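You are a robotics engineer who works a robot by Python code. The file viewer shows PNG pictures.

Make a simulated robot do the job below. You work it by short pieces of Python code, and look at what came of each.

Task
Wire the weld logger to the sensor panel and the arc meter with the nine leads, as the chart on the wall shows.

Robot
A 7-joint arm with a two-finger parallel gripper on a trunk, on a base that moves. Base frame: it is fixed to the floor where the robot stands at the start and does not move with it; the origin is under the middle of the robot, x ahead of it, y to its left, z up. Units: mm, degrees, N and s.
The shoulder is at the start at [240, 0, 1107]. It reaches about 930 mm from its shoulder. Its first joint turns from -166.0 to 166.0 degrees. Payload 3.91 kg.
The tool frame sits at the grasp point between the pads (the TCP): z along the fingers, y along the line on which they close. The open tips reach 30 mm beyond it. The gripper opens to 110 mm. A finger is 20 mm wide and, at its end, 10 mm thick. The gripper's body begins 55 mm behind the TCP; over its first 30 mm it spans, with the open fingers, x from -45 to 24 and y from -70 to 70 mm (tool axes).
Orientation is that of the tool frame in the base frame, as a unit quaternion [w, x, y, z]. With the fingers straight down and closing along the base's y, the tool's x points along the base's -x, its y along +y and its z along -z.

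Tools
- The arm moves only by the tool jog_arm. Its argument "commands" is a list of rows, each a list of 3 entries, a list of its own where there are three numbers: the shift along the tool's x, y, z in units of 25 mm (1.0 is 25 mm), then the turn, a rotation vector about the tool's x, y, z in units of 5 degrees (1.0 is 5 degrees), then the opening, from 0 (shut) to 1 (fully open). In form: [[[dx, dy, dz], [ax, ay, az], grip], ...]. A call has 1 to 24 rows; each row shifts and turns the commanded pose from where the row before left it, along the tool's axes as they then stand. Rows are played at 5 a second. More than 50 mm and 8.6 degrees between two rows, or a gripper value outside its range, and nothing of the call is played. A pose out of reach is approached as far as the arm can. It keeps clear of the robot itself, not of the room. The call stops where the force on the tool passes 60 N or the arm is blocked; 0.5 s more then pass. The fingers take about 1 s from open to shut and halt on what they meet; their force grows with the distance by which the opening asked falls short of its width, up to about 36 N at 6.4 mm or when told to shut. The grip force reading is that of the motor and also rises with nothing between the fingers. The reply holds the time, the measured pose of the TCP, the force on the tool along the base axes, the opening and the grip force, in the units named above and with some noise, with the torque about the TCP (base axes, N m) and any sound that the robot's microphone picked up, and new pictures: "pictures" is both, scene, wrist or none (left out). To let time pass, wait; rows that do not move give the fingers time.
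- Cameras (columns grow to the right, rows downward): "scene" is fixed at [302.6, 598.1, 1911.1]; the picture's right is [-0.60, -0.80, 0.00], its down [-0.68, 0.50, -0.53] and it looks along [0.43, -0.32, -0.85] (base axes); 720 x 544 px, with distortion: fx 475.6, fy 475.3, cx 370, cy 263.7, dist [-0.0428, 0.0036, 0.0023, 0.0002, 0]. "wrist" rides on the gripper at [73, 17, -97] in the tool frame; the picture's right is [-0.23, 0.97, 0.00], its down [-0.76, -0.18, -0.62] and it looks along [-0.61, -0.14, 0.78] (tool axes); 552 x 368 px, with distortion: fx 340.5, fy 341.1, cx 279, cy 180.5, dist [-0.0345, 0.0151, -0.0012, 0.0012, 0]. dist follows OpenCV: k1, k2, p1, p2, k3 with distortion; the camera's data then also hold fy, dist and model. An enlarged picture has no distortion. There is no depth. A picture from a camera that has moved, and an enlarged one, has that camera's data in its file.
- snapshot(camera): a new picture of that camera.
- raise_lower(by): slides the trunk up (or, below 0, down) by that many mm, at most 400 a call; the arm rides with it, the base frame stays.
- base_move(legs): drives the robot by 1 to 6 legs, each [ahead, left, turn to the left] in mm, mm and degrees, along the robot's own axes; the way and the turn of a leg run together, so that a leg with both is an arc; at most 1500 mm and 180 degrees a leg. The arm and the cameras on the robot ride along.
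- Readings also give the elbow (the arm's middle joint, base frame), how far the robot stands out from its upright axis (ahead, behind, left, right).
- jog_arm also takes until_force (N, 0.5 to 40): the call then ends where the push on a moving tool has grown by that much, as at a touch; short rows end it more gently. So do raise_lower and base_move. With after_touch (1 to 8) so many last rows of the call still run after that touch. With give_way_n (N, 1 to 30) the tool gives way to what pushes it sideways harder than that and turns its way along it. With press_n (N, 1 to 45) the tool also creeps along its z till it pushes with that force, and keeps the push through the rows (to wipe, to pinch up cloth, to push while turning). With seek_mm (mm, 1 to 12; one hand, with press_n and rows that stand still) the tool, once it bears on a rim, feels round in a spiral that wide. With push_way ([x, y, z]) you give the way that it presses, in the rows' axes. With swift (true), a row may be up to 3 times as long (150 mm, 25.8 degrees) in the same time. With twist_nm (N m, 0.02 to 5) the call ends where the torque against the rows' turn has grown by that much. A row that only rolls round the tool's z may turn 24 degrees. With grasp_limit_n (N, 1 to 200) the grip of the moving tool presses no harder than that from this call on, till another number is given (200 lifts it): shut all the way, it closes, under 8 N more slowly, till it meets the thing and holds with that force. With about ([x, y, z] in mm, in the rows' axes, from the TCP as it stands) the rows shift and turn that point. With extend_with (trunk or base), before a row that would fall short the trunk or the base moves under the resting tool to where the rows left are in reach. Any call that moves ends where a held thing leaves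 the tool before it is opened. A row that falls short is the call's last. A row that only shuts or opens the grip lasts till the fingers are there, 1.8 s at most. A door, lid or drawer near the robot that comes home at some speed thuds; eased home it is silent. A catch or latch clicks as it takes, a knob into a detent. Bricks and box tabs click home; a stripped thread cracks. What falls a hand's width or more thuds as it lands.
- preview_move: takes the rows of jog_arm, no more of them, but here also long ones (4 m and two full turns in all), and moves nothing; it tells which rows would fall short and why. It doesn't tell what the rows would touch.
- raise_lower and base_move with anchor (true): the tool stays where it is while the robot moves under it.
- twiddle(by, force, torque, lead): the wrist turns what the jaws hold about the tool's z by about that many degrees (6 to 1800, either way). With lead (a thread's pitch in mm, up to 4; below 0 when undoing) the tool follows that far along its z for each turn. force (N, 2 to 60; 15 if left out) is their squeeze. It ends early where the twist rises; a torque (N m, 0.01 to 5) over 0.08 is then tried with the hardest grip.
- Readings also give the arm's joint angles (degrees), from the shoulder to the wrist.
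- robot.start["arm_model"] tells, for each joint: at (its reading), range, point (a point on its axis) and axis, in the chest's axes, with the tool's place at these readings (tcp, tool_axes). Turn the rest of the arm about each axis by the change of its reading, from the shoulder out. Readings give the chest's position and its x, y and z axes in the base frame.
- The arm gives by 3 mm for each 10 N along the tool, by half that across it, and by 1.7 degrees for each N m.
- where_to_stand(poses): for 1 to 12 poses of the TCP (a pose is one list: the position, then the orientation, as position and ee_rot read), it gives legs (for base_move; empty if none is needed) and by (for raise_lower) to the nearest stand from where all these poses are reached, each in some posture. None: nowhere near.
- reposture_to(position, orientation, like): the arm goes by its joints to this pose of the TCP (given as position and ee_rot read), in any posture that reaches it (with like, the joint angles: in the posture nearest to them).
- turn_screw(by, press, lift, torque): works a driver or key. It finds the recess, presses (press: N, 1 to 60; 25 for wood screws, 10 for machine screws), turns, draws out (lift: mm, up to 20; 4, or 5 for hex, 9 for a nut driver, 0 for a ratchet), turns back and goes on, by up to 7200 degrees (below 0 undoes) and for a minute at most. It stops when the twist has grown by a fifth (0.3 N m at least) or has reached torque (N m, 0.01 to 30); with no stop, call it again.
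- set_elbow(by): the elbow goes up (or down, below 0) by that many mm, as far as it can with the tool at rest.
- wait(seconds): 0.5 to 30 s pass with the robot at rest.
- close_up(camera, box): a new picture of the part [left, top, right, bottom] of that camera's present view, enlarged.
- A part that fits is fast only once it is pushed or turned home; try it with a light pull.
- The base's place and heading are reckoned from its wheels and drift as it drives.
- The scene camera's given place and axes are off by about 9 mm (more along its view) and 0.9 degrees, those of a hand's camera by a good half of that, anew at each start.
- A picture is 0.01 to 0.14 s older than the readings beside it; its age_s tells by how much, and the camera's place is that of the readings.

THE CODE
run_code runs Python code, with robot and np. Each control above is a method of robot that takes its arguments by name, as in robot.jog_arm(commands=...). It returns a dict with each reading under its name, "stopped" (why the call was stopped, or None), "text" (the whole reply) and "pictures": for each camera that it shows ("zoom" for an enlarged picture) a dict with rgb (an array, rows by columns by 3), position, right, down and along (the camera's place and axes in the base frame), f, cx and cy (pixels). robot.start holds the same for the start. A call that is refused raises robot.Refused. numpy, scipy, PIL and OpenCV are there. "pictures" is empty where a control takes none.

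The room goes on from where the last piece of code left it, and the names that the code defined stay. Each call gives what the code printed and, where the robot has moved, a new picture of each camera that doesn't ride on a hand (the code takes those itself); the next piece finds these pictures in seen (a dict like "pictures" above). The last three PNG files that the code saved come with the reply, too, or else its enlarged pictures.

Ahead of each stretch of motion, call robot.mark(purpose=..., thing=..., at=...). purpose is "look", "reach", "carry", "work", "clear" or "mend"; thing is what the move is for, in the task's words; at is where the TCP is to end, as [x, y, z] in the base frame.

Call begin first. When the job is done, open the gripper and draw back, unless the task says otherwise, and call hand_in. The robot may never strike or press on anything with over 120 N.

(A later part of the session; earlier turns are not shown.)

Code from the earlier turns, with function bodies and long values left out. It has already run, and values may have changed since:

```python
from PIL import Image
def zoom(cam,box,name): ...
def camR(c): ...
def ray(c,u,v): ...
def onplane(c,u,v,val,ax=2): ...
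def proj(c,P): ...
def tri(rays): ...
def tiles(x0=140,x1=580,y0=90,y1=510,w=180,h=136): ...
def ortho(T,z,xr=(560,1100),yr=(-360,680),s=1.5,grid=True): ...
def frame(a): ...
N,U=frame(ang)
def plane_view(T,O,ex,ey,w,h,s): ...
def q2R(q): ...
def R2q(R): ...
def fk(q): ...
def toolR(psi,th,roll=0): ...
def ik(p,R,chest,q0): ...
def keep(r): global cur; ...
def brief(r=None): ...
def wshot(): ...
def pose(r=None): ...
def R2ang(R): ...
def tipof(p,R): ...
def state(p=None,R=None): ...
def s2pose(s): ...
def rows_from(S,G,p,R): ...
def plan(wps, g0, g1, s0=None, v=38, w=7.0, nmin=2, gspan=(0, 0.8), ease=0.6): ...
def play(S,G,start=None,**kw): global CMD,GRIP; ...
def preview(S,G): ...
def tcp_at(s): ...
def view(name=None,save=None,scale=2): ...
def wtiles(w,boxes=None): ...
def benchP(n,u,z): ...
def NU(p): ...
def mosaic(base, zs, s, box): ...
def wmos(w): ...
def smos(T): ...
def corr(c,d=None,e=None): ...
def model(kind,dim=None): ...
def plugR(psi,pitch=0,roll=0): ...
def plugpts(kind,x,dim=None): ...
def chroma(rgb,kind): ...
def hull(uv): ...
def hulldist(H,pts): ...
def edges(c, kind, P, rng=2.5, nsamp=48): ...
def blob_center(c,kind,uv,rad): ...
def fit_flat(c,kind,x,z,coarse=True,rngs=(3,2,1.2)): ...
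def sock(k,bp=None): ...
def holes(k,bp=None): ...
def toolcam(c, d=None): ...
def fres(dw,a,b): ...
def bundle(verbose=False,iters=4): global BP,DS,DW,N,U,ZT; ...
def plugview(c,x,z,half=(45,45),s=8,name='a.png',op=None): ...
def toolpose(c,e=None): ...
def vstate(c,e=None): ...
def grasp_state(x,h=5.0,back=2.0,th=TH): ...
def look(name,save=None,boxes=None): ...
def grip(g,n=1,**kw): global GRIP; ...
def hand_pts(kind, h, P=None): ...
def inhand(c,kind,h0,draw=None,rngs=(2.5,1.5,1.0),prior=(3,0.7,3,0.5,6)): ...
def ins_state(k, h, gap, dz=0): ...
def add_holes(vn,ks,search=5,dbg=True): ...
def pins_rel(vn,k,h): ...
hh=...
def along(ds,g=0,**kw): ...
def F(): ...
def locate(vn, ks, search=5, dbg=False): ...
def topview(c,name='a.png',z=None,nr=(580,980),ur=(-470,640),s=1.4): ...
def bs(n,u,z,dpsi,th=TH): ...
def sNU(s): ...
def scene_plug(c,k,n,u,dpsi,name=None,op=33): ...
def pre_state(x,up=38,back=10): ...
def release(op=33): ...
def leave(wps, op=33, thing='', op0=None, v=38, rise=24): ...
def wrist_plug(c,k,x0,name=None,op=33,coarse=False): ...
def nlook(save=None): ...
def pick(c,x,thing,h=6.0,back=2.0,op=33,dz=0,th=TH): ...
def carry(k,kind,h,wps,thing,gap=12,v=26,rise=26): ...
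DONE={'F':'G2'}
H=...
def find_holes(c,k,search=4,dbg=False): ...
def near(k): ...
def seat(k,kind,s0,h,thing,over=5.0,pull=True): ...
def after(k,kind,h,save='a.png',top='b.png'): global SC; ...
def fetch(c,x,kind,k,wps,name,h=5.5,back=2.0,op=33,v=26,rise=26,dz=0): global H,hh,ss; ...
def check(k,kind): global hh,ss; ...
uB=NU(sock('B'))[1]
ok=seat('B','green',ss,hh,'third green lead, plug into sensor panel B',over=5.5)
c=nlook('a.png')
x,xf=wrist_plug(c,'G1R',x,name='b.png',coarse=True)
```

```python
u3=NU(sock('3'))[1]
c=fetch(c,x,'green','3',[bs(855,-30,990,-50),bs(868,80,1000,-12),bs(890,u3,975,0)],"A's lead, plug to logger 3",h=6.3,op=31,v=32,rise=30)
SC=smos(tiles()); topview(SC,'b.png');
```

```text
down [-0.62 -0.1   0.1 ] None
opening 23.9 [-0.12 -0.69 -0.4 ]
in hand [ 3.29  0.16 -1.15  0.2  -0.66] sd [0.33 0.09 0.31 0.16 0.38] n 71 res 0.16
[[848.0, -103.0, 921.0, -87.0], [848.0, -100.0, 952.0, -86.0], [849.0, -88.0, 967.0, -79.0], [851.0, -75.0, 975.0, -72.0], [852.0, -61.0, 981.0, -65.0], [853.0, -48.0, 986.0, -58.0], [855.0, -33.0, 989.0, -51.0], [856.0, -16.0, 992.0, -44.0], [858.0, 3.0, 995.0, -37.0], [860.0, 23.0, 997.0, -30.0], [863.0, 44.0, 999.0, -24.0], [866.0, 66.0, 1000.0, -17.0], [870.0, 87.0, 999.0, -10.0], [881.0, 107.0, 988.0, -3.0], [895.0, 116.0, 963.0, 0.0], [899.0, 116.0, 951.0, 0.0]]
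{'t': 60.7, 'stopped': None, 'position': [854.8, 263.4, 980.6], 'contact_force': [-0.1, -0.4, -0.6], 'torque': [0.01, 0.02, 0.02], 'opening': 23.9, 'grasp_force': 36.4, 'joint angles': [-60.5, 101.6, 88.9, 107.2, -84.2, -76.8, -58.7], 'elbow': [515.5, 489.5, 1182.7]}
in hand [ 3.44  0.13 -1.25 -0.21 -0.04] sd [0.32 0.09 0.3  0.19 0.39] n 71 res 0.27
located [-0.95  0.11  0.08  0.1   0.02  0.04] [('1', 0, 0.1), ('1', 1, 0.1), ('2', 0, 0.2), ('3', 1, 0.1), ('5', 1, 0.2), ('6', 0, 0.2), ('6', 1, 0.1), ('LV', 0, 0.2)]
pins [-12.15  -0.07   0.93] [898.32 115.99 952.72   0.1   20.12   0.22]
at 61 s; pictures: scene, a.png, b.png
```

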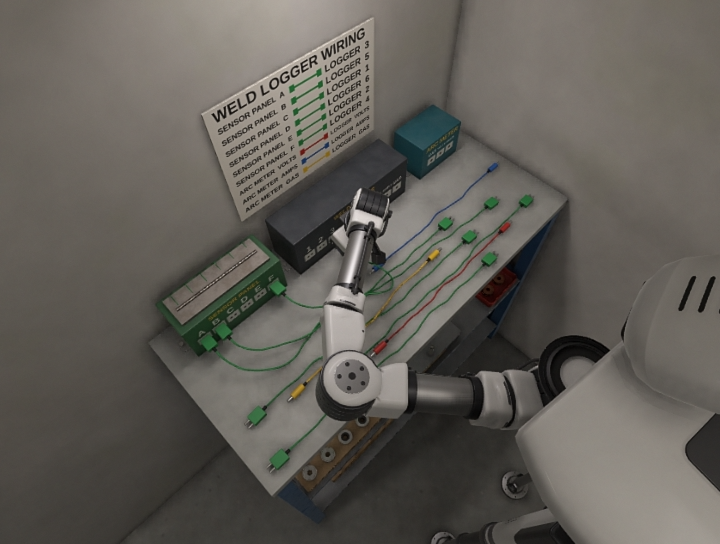

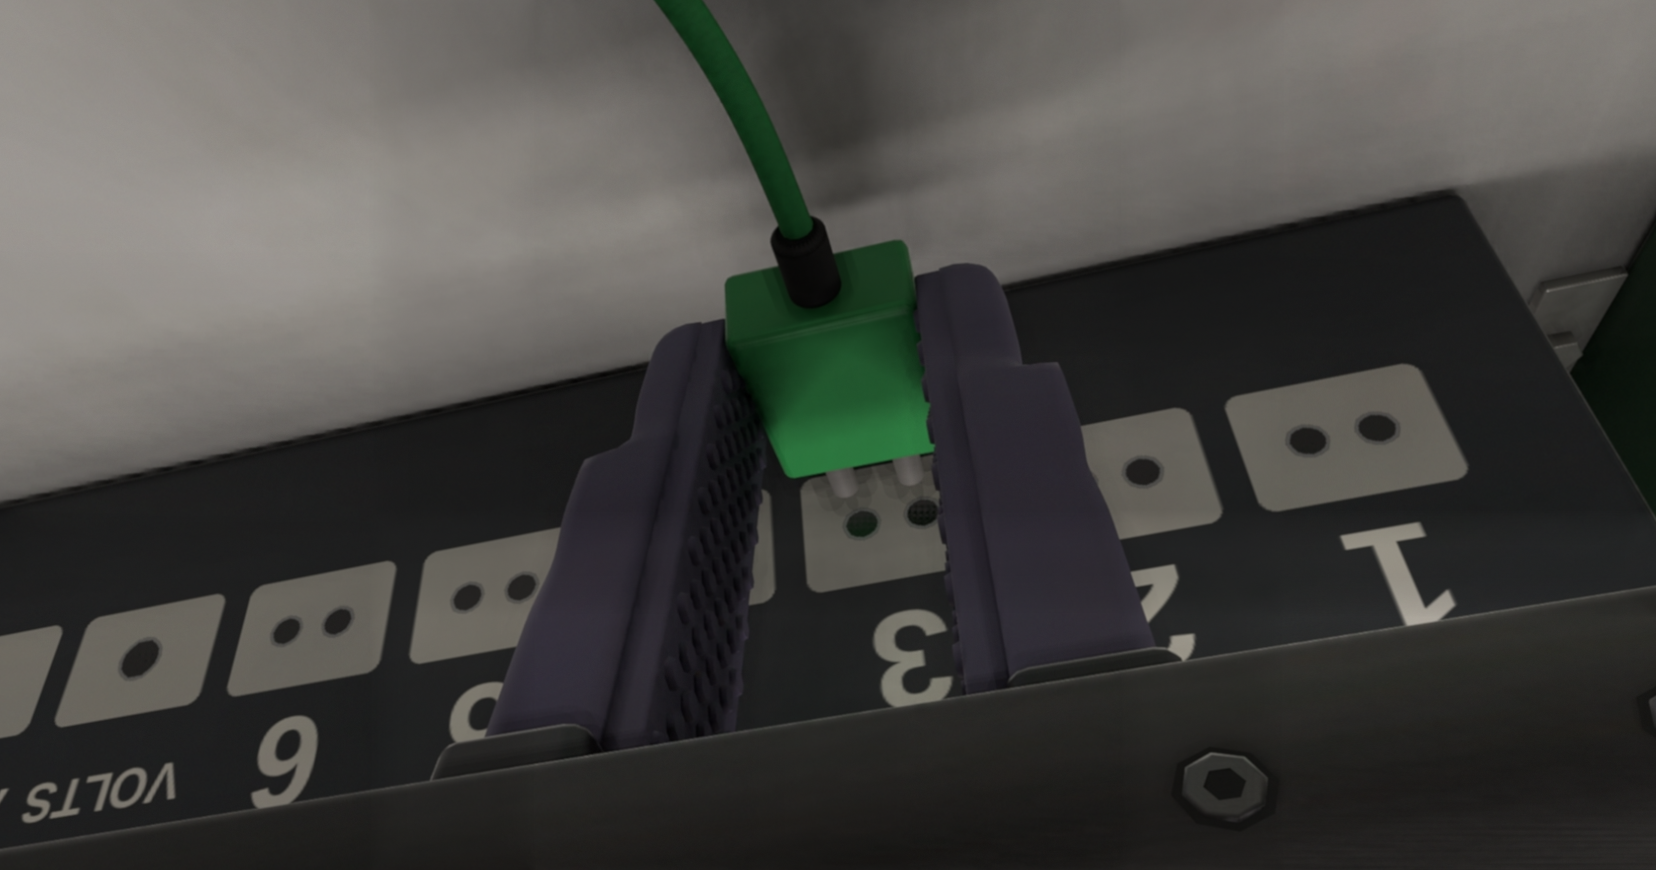

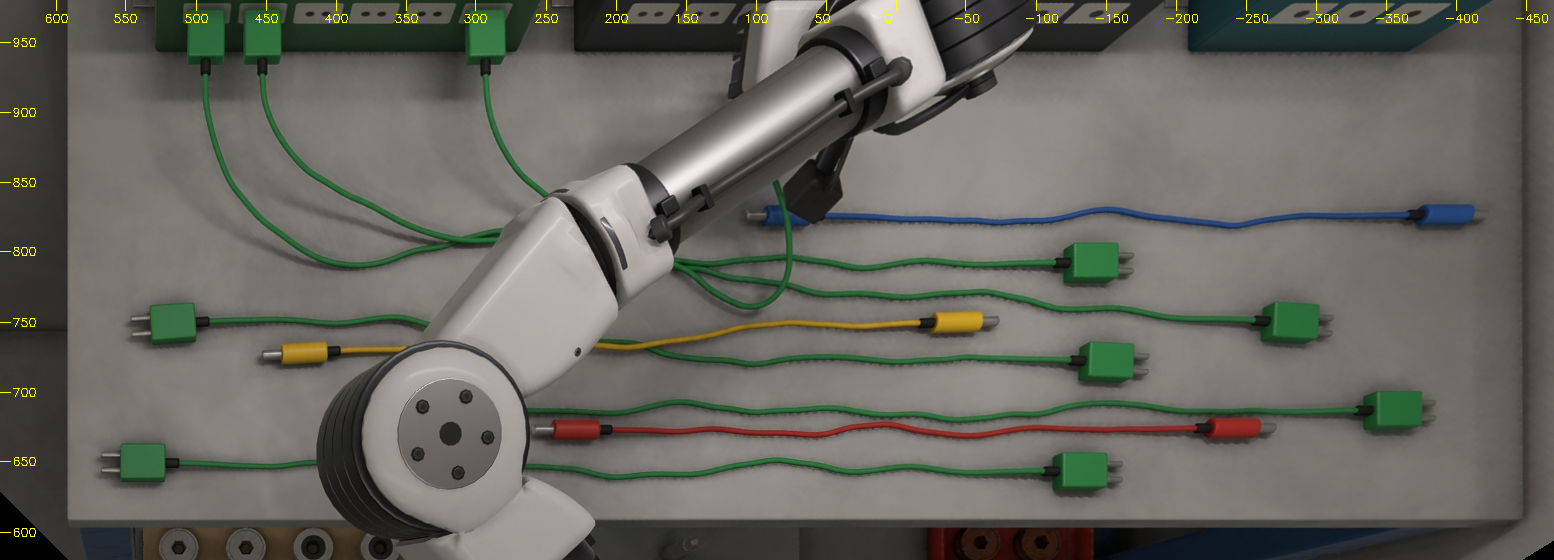

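```python
ok=seat('3','green',ss,hh,"A's lead, plug into logger 3",over=5.0); print(ok)
c=after('3','green',hh)
```

```text
push [-12.18   0.54   1.8 ] moved 28.4 None | heard: snap
pull [ 3.04 -1.22  2.  ] moved -0.4 
True
in hand [ 3.04  0.23 -0.96 -0.15 -0.37] sd [0.32 0.09 0.31 0.19 0.39] n 71 res 0.16
located [0.56 0.17 0.65 0.1  0.   0.03] [('1', 0, 0.1), ('1', 1, 0.1), ('2', 0, 0.4), ('5', 0, 0.1), ('5', 1, 0.1), ('6', 0, 0.1), ('6', 1, 0.0)]
pin tips past the face [13.93  0.02  0.41]
at 64 s; pictures: scene, a.png, b.png
```

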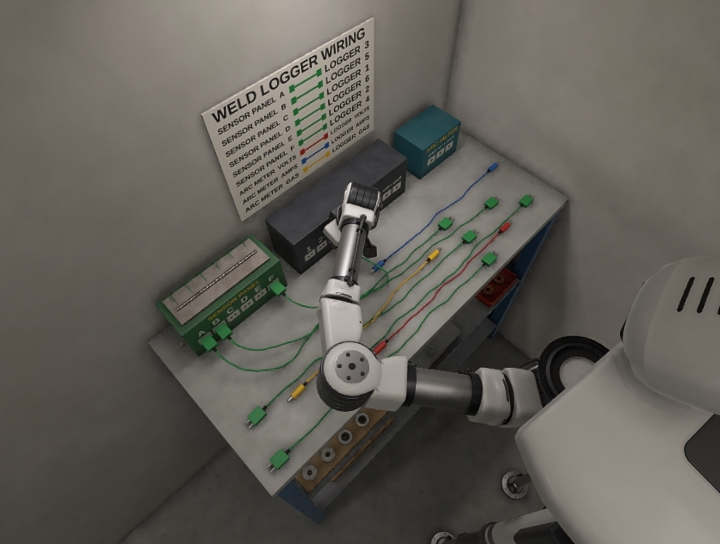

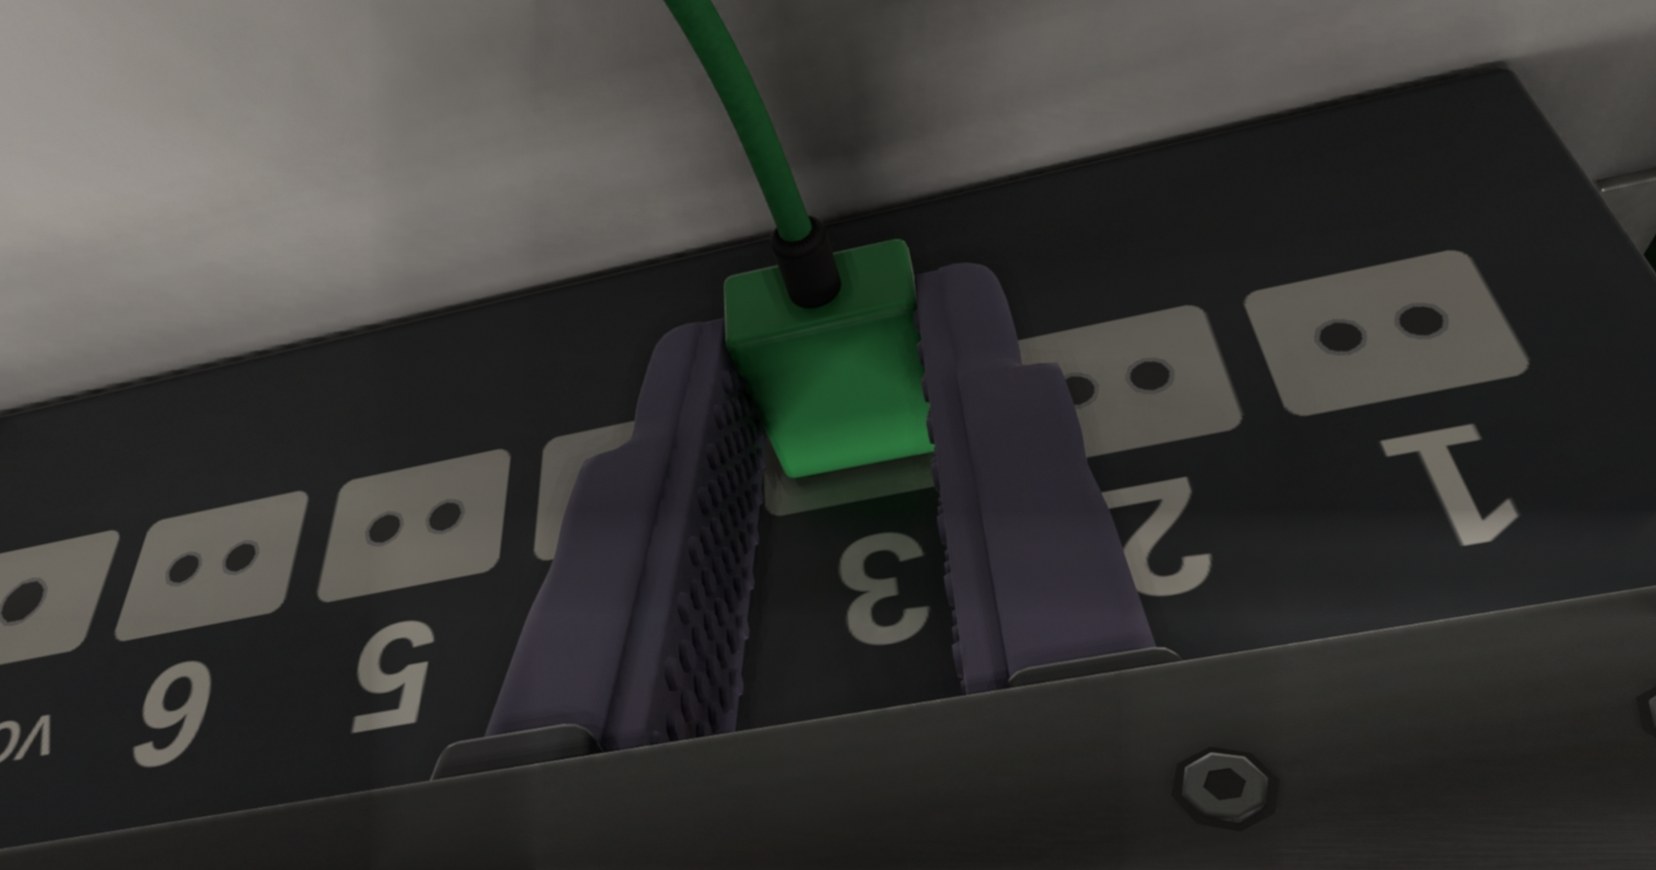

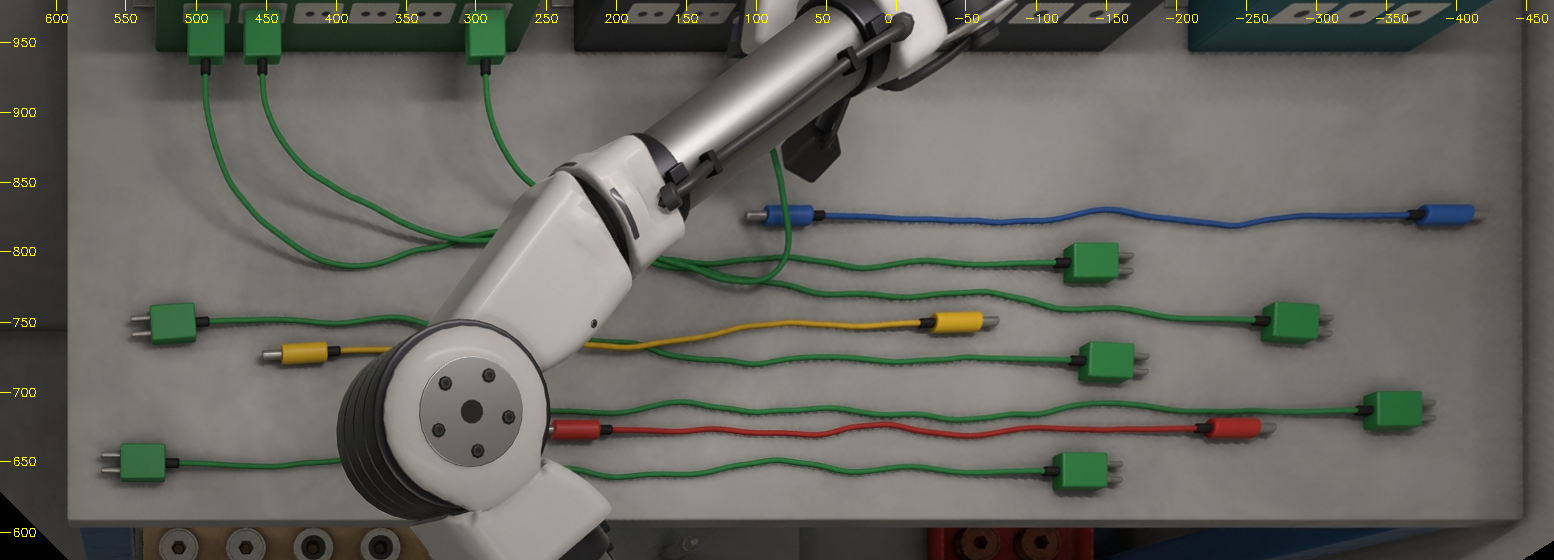

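```python
DONE['3']='G1'
x=scene_plug(SC,'G3R',790,-138,-90)
leave([bs(850,0,990,-50),pre_state(x)],op0=30,thing="B's lead, plug for logger 5",v=40); brief()
c=nlook('a.png'); x,xf=wrist_plug(c,'G3R',x,name='b.png',coarse=True)
```

```text
G3R n,u [ 791.41 -137.13] heading -90.4 45 0.07
[[923.0, 118.0, 959.0, -0.0], [921.0, 118.0, 975.0, -0.0], [908.0, 106.0, 982.0, -5.0], [898.0, 91.0, 985.0, -12.0], [889.0, 75.0, 987.0, -19.0], [881.0, 59.0, 988.0, -26.0], [872.0, 43.0, 989.0, -33.0], [864.0, 27.0, 990.0, -40.0], [855.0, 9.0, 990.0, -46.0], [845.0, -9.0, 990.0, -53.0], [835.0, -29.0, 986.0, -60.0], [826.0, -49.0, 980.0, -67.0], [816.0, -71.0, 971.0, -74.0], [806.0, -93.0, 960.0, -81.0], [796.0, -116.0, 949.0, -88.0], [791.0, -125.0, 944.0, -90.0]]
{'t': 69.0, 'stopped': None, 'position': [798.7, 19.0, 973.4], 'contact_force': [-0.4, -0.4, -0.1], 'torque': [0.02, 0.0, -0.01], 'opening': 32.9, 'grasp_force': 0.0, 'joint angles': [-39.2, 92.5, 83.3, 105.0, -99.0, -76.6, 14.9], 'elbow': [611.7, 401.1, 1126.4]}
G3R flat [ 791.42 -137.08] -90.4 44 0.03 | free [ 791.4  -137.19    6.47] -90.4795284351095 [ 0.16 -0.45]
at 69 s; pictures: scene, a.png, b.png
```

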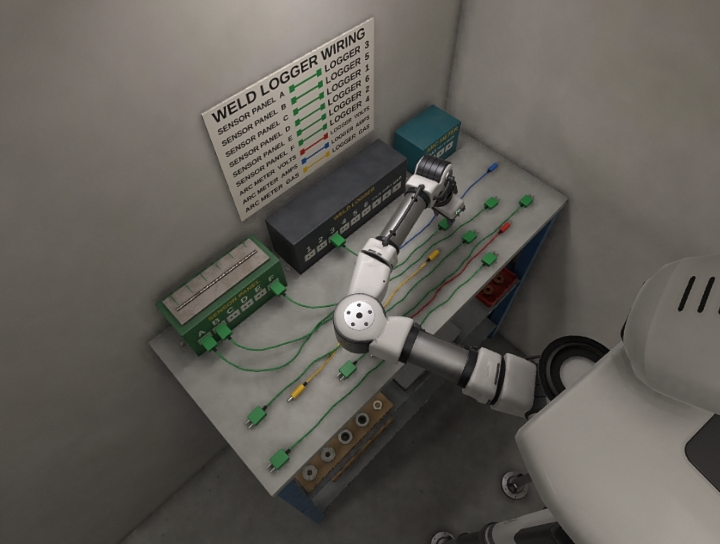

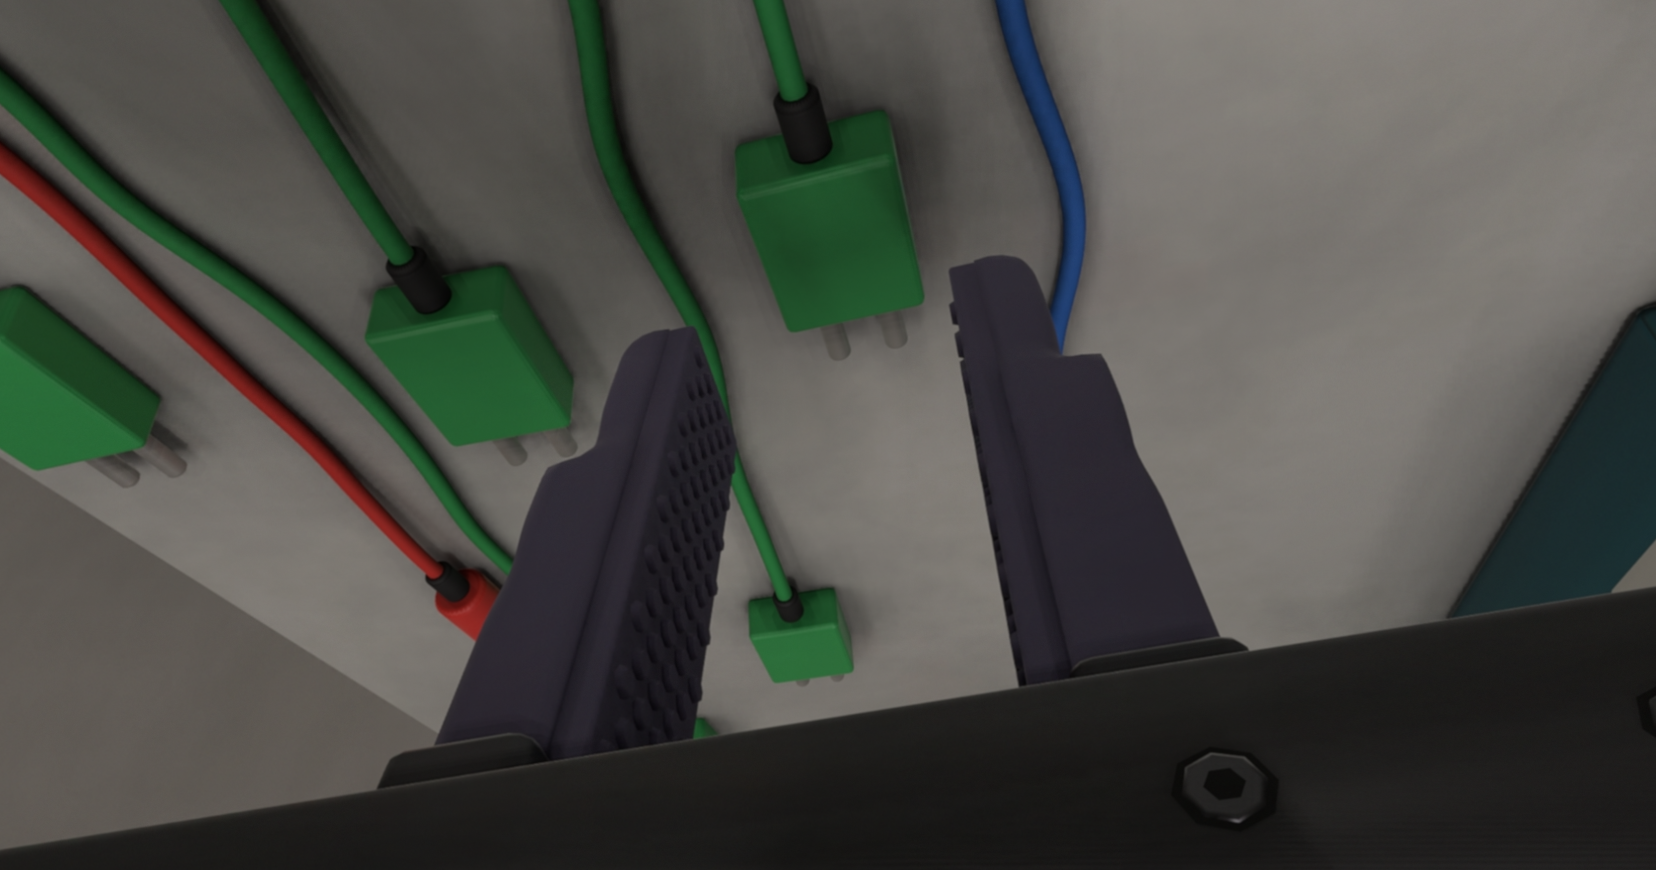

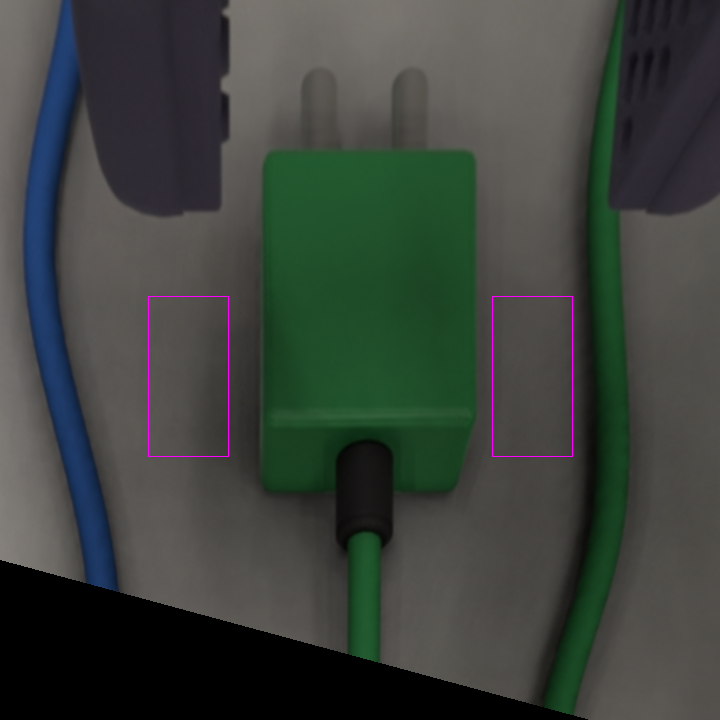

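```python
u5=NU(sock('5'))[1]
c=fetch(c,x,'green','5',[bs(815,-65,985,-50),bs(855,20,995,-12),bs(888,u5,972,0)],"B's lead, plug to logger 5",h=5.5,op=32,v=32,rise=30)
```

```text
down [0.41 0.03 1.  ] None
opening 23.7 [-0.08  0.12  1.1 ]
in hand [ 1.    0.23  2.08  0.6  -0.63] sd [0.32 0.09 0.3  0.16 0.38] n 71 res 0.27
[[792.0, -135.0, 917.0, -90.0], [793.0, -132.0, 947.0, -89.0], [796.0, -121.0, 961.0, -82.0], [800.0, -110.0, 969.0, -75.0], [803.0, -99.0, 975.0, -69.0], [807.0, -87.0, 979.0, -62.0], [811.0, -75.0, 983.0, -55.0], [816.0, -62.0, 986.0, -49.0], [821.0, -48.0, 988.0, -42.0], [827.0, -33.0, 991.0, -35.0], [834.0, -17.0, 993.0, -29.0], [841.0, -2.0, 994.0, -22.0], [850.0, 13.0, 995.0, -15.0], [861.0, 26.0, 993.0, -9.0], [877.0, 37.0, 982.0, -2.0], [896.0, 40.0, 959.0, 0.0], [901.0, 40.0, 948.0, 0.0]]
{'t': 75.0, 'stopped': None, 'position': [871.4, 187.7, 976.2], 'contact_force': [-0.6, -0.4, -1.3], 'torque': [0.03, -0.01, 0.0], 'opening': 23.7, 'grasp_force': 36.1, 'joint angles': [-50.0, 101.8, 90.7, 104.7, -82.7, -77.9, -66.1], 'elbow': [565.6, 448.4, 1183.8]}
in hand [ 0.96  0.24  2.15  0.15 -0.21] sd [0.31 0.09 0.29 0.16 0.38] n 71 res 0.24
located [ 0.36 -0.07  0.66  0.09  0.    0.07] [('2', 1, 0.0), ('4', 0, 0.1), ('5', 1, 0.4), ('LV', 0, 0.0), ('LA', 0, 0.1), ('LG', 0, 0.0)]
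pins [-11.62  -0.97   0.25] [901.35  39.09 948.71  -0.21  20.17   0.4 ]
at 75 s; pictures: scene, a.png
```

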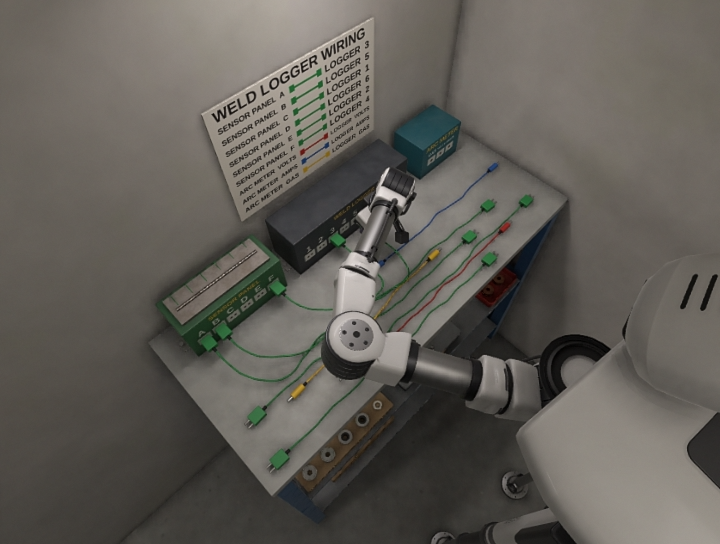

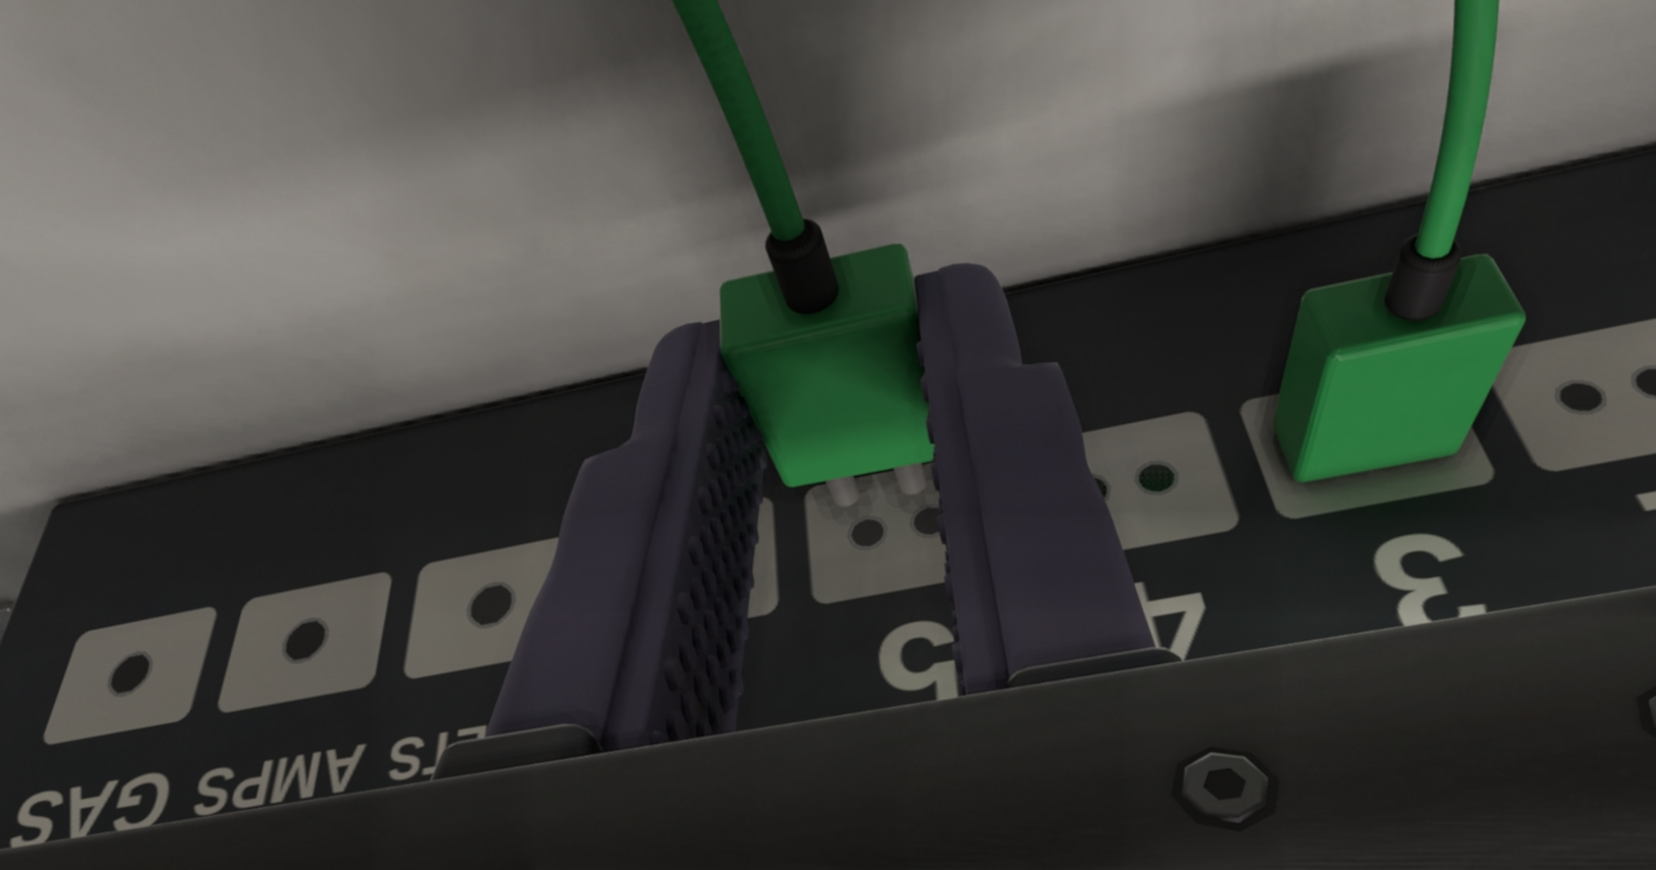

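```python
ok=seat('5','green',ss,hh,"B's lead, plug into logger 5",over=5.0); print(ok)
c=after('5','green',hh)
```

```text
push [-11.87   0.59   2.  ] moved 26.2 None | heard: snap
pull [ 1.57 -1.48  2.2 ] moved -0.2 
False
in hand [ 0.67  0.31  2.33  0.11 -0.39] sd [0.31 0.09 0.29 0.16 0.37] n 71 res 0.15
located [-0.33 -0.6  -0.06  0.04  0.01  0.06] [('4', 0, 0.0), ('LV', 0, 0.1), ('LA', 0, 0.1)]
pin tips past the face [13.7  -0.01  0.46]
at 79 s; pictures: scene, a.png, b.png
```

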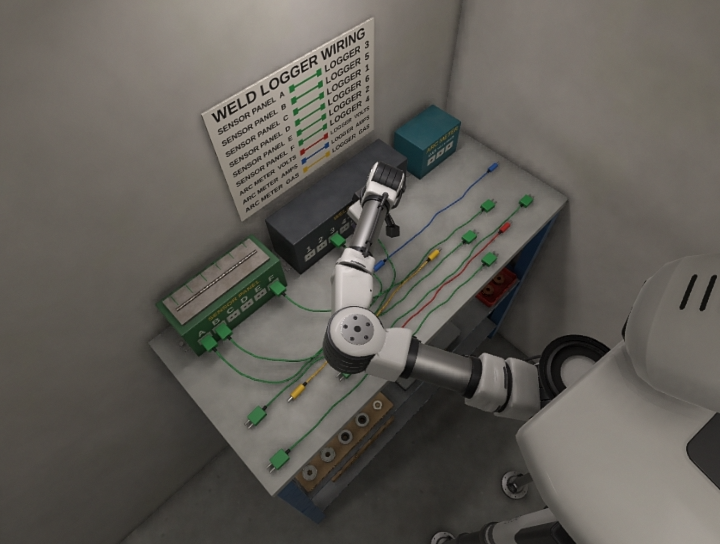

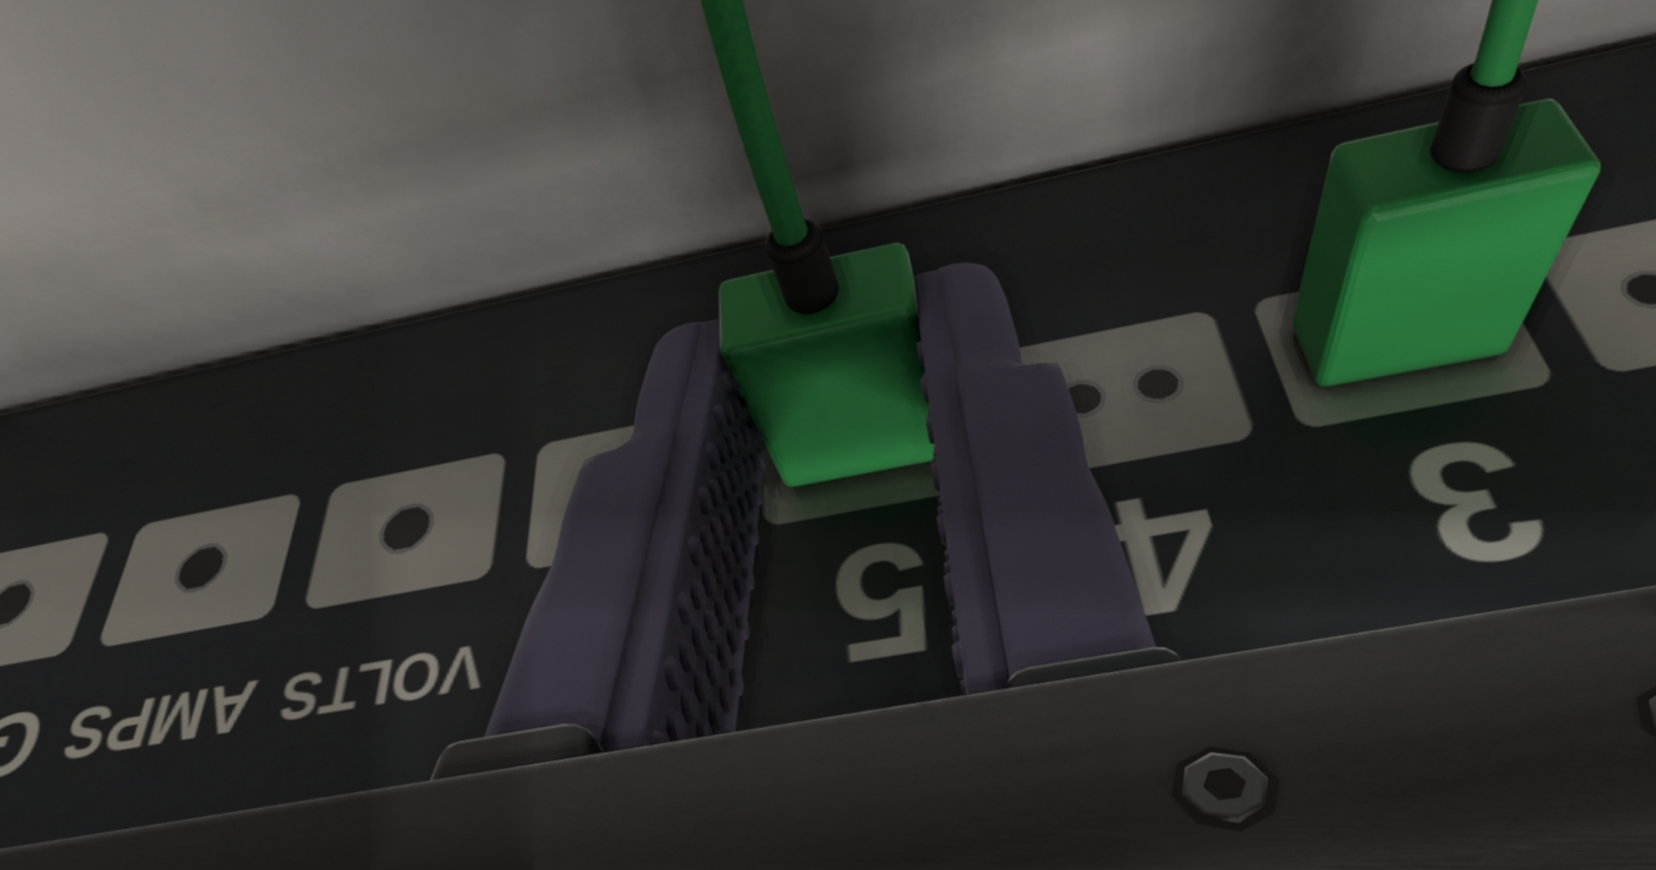

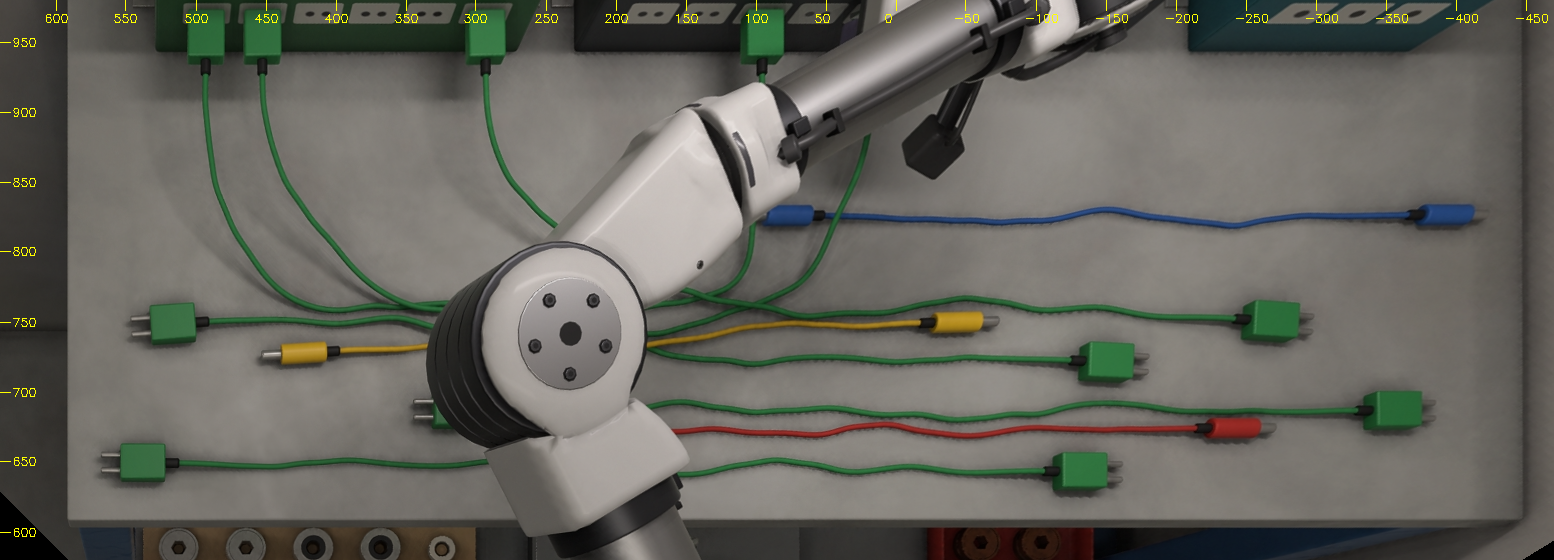

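```python
along([-1.3,-1.3,-1.3]); print(F())
import inspect
def seat(k,kind,s0,h,thing,over=5.5,pull=True):
    hs=np.array(h,float); hs[3]=0; hs[4]=hs[4] if abs(hs[4])>1.2 else 0
    hs[:3]=np.array(h[:3])+plugR(h[3],h[4])@[30,0,0]-plugR(hs[3],hs[4])@[30,0,0]
    gaps=[8.5,5.5,3,0.5,-2,-5,-8,-11,-13.5,-15.5,-17.5,-14-over]
    S=np.array([ins_state(k,hs,g,dz=-0.2) for g in gaps]); off=s0-ins_state(k,hs,12,dz=-0.2); off[:3]-=N*(off[:3]@N); S[0]+=0.35*off
    robot.mark(purpose='work',thing=thing,at=tcp_at(ins_state(k,hs,-14)))
    n0=NU(cur['position'])[0]; play(S,np.zeros(len(S)),start=s0,until_force=24); f=F(); txt=cur['text']
    print('push',f,'moved',round(NU(cur['position'])[0]-n0,1),cur['stopped'],'|',txt[txt.find('heard'):] if 'heard' in txt else 'no sound')
    if 'heard' not in txt or not pull or cur['stopped']: return False
    n1=NU(cur['position'])[0]; d=(f[0]-6.5)/2.9
    along([d*0.55,d,d,d]); f=F(); txt=cur['text']; print('pull',f,'moved',round(NU(cur['position'])[0]-n1,1),txt[txt.find('heard'):] if 'heard' in txt else '')
    return f[0]>2
if F()[0]>3:
    DONE['5']='G3'
    x=scene_plug(SC,'BR',825,-388,-90)
    wps=[bs(865,-130,1000,-45),pre_state(x)]
    S,G=plan(wps+[grasp_state(x)],0.3,0.3,v=42); print(preview(S,G))
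    leave(wps,op0=30,op=25,thing='blue lead, plug for arc meter AMPS',v=42); brief()
    c=nlook('a.png'); x,xf=wrist_plug(c,'BR',x,name='b.png',op=25,coarse=True)
```

```text
[ 4.35 -2.46  2.1 ]
BR n,u [ 825.85 -389.  ] heading -90.0 44 0.16
every row is in reach
[[926.0, 41.0, 957.0, -0.0], [924.0, 41.0, 973.0, -0.0], [911.0, 23.0, 986.0, -5.0], [901.0, -2.0, 992.0, -12.0], [892.0, -27.0, 995.0, -19.0], [884.0, -53.0, 997.0, -26.0], [876.0, -80.0, 999.0, -33.0], [869.0, -108.0, 1000.0, -40.0], [864.0, -138.0, 1000.0, -47.0], [858.0, -172.0, 997.0, -54.0], [852.0, -207.0, 992.0, -61.0], [846.0, -244.0, 984.0, -68.0], [840.0, -283.0, 974.0, -74.0], [834.0, -322.0, 962.0, -81.0], [828.0, -361.0, 949.0, -87.0], [826.0, -377.0, 944.0, -90.0]]
{'t': 84.8, 'stopped': None, 'position': [876.0, -224.2, 968.7], 'contact_force': [0.1, -0.1, 0.4], 'torque': [0.03, 0.0, 0.0], 'opening': 25.7, 'grasp_force': 0.2, 'joint angles': [3.1, 92.7, 85.1, 59.2, -96.1, -76.8, 18.1], 'elbow': [664.7, 143.7, 1126.3]}
BR flat [ 825.01 -387.79] -89.9 43 0.04 | free [ 825.07 -387.23    7.09] -89.6434678659496 [2.]
at 85 s; pictures: scene, a.png, b.png
```

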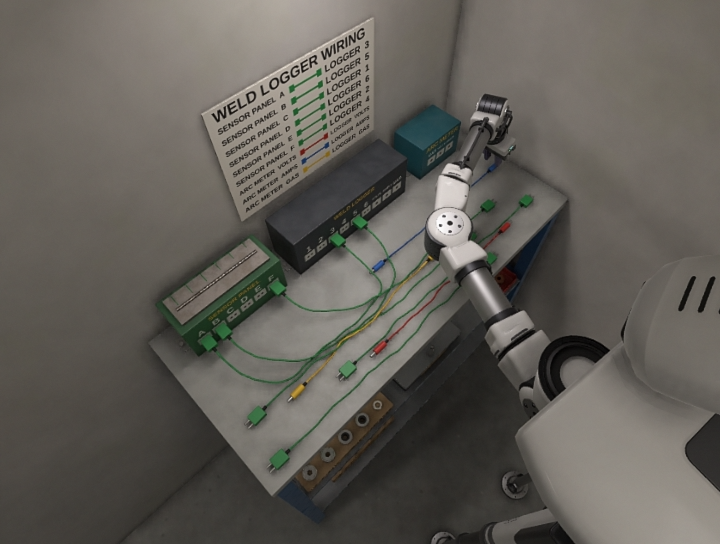

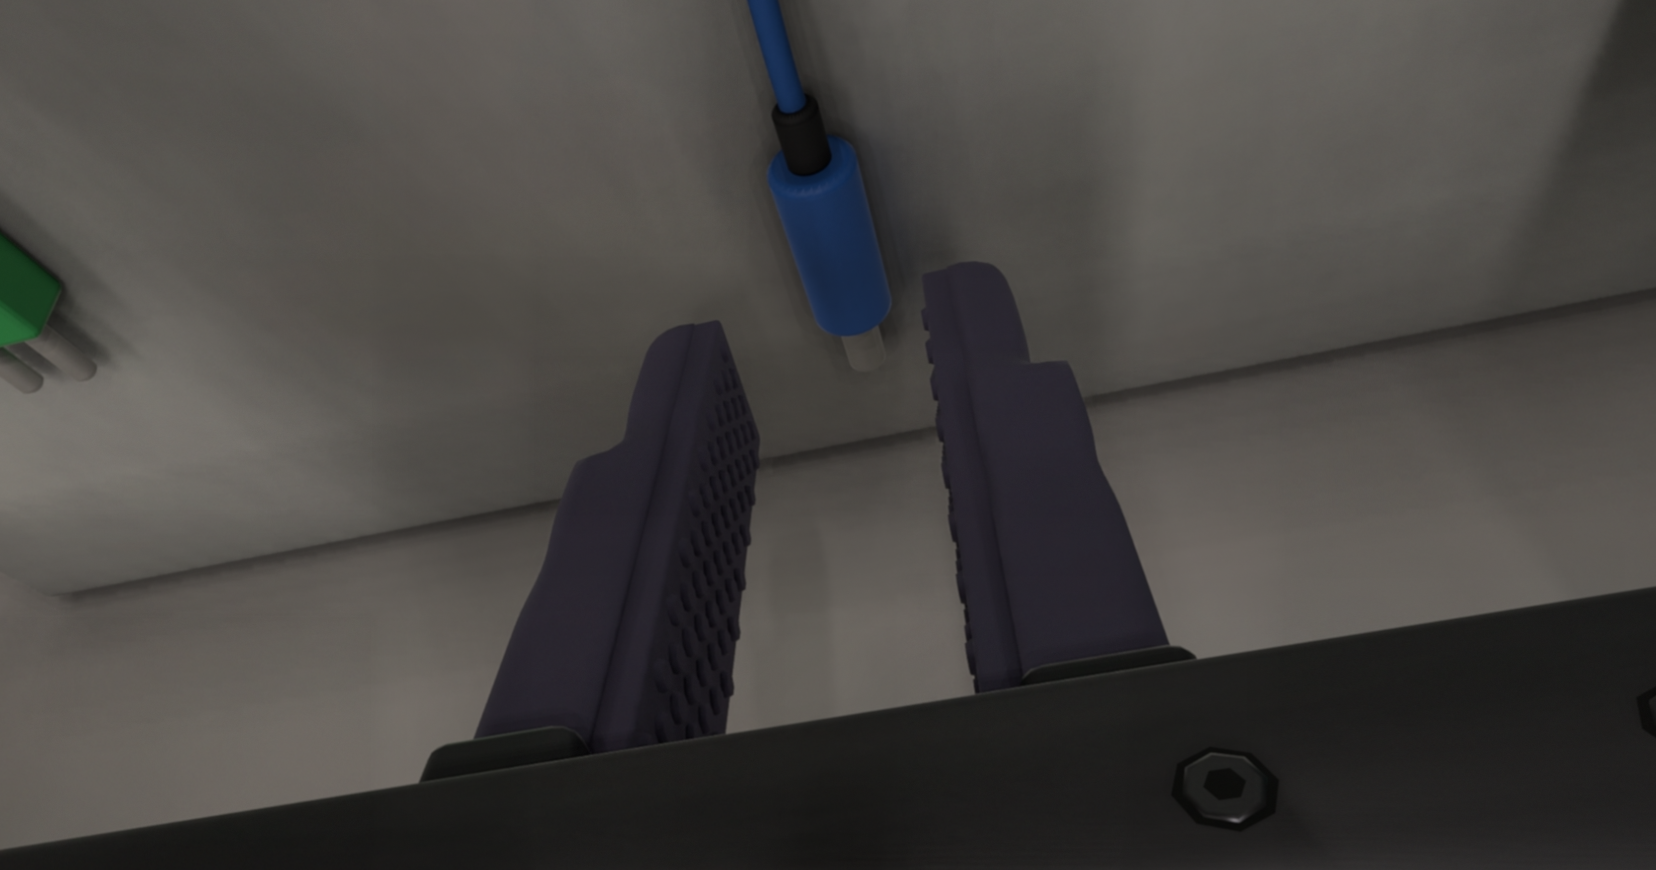

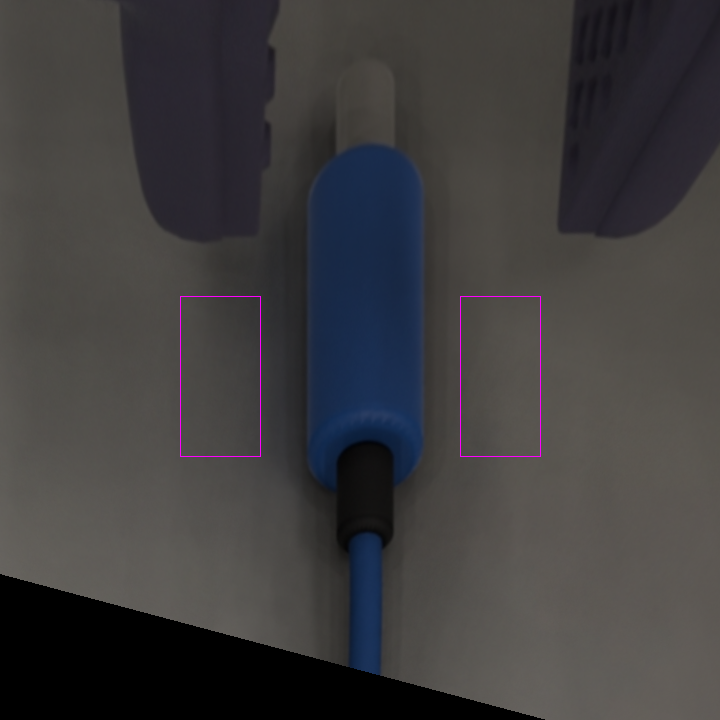

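```python
ok=pick(c,x,'blue lead, plug for arc meter AMPS',h=5.0,back=2,op=25)
c=nlook(); H=inhand(c,'blue',[2,0.2,2,0,0],'a.png')
SC=smos(tiles()); topview(SC,'b.png');
S,G=plan([bs(835,-380,1000,-70),bs(845,-365,1095,-25)],0,0,v=30); print(preview(S,G))
```

```text
down [-0.61  0.61 -0.3 ] None
opening 11.6 [ 0.21  0.07 -0.6 ]
in hand [ 6.08 -0.29 -2.96  1.21  6.47] sd [1.12 0.23 1.08 0.32 1.55] n 48 res 0.76
every row is in reach
at 87 s; pictures: scene, a.png, b.png
```

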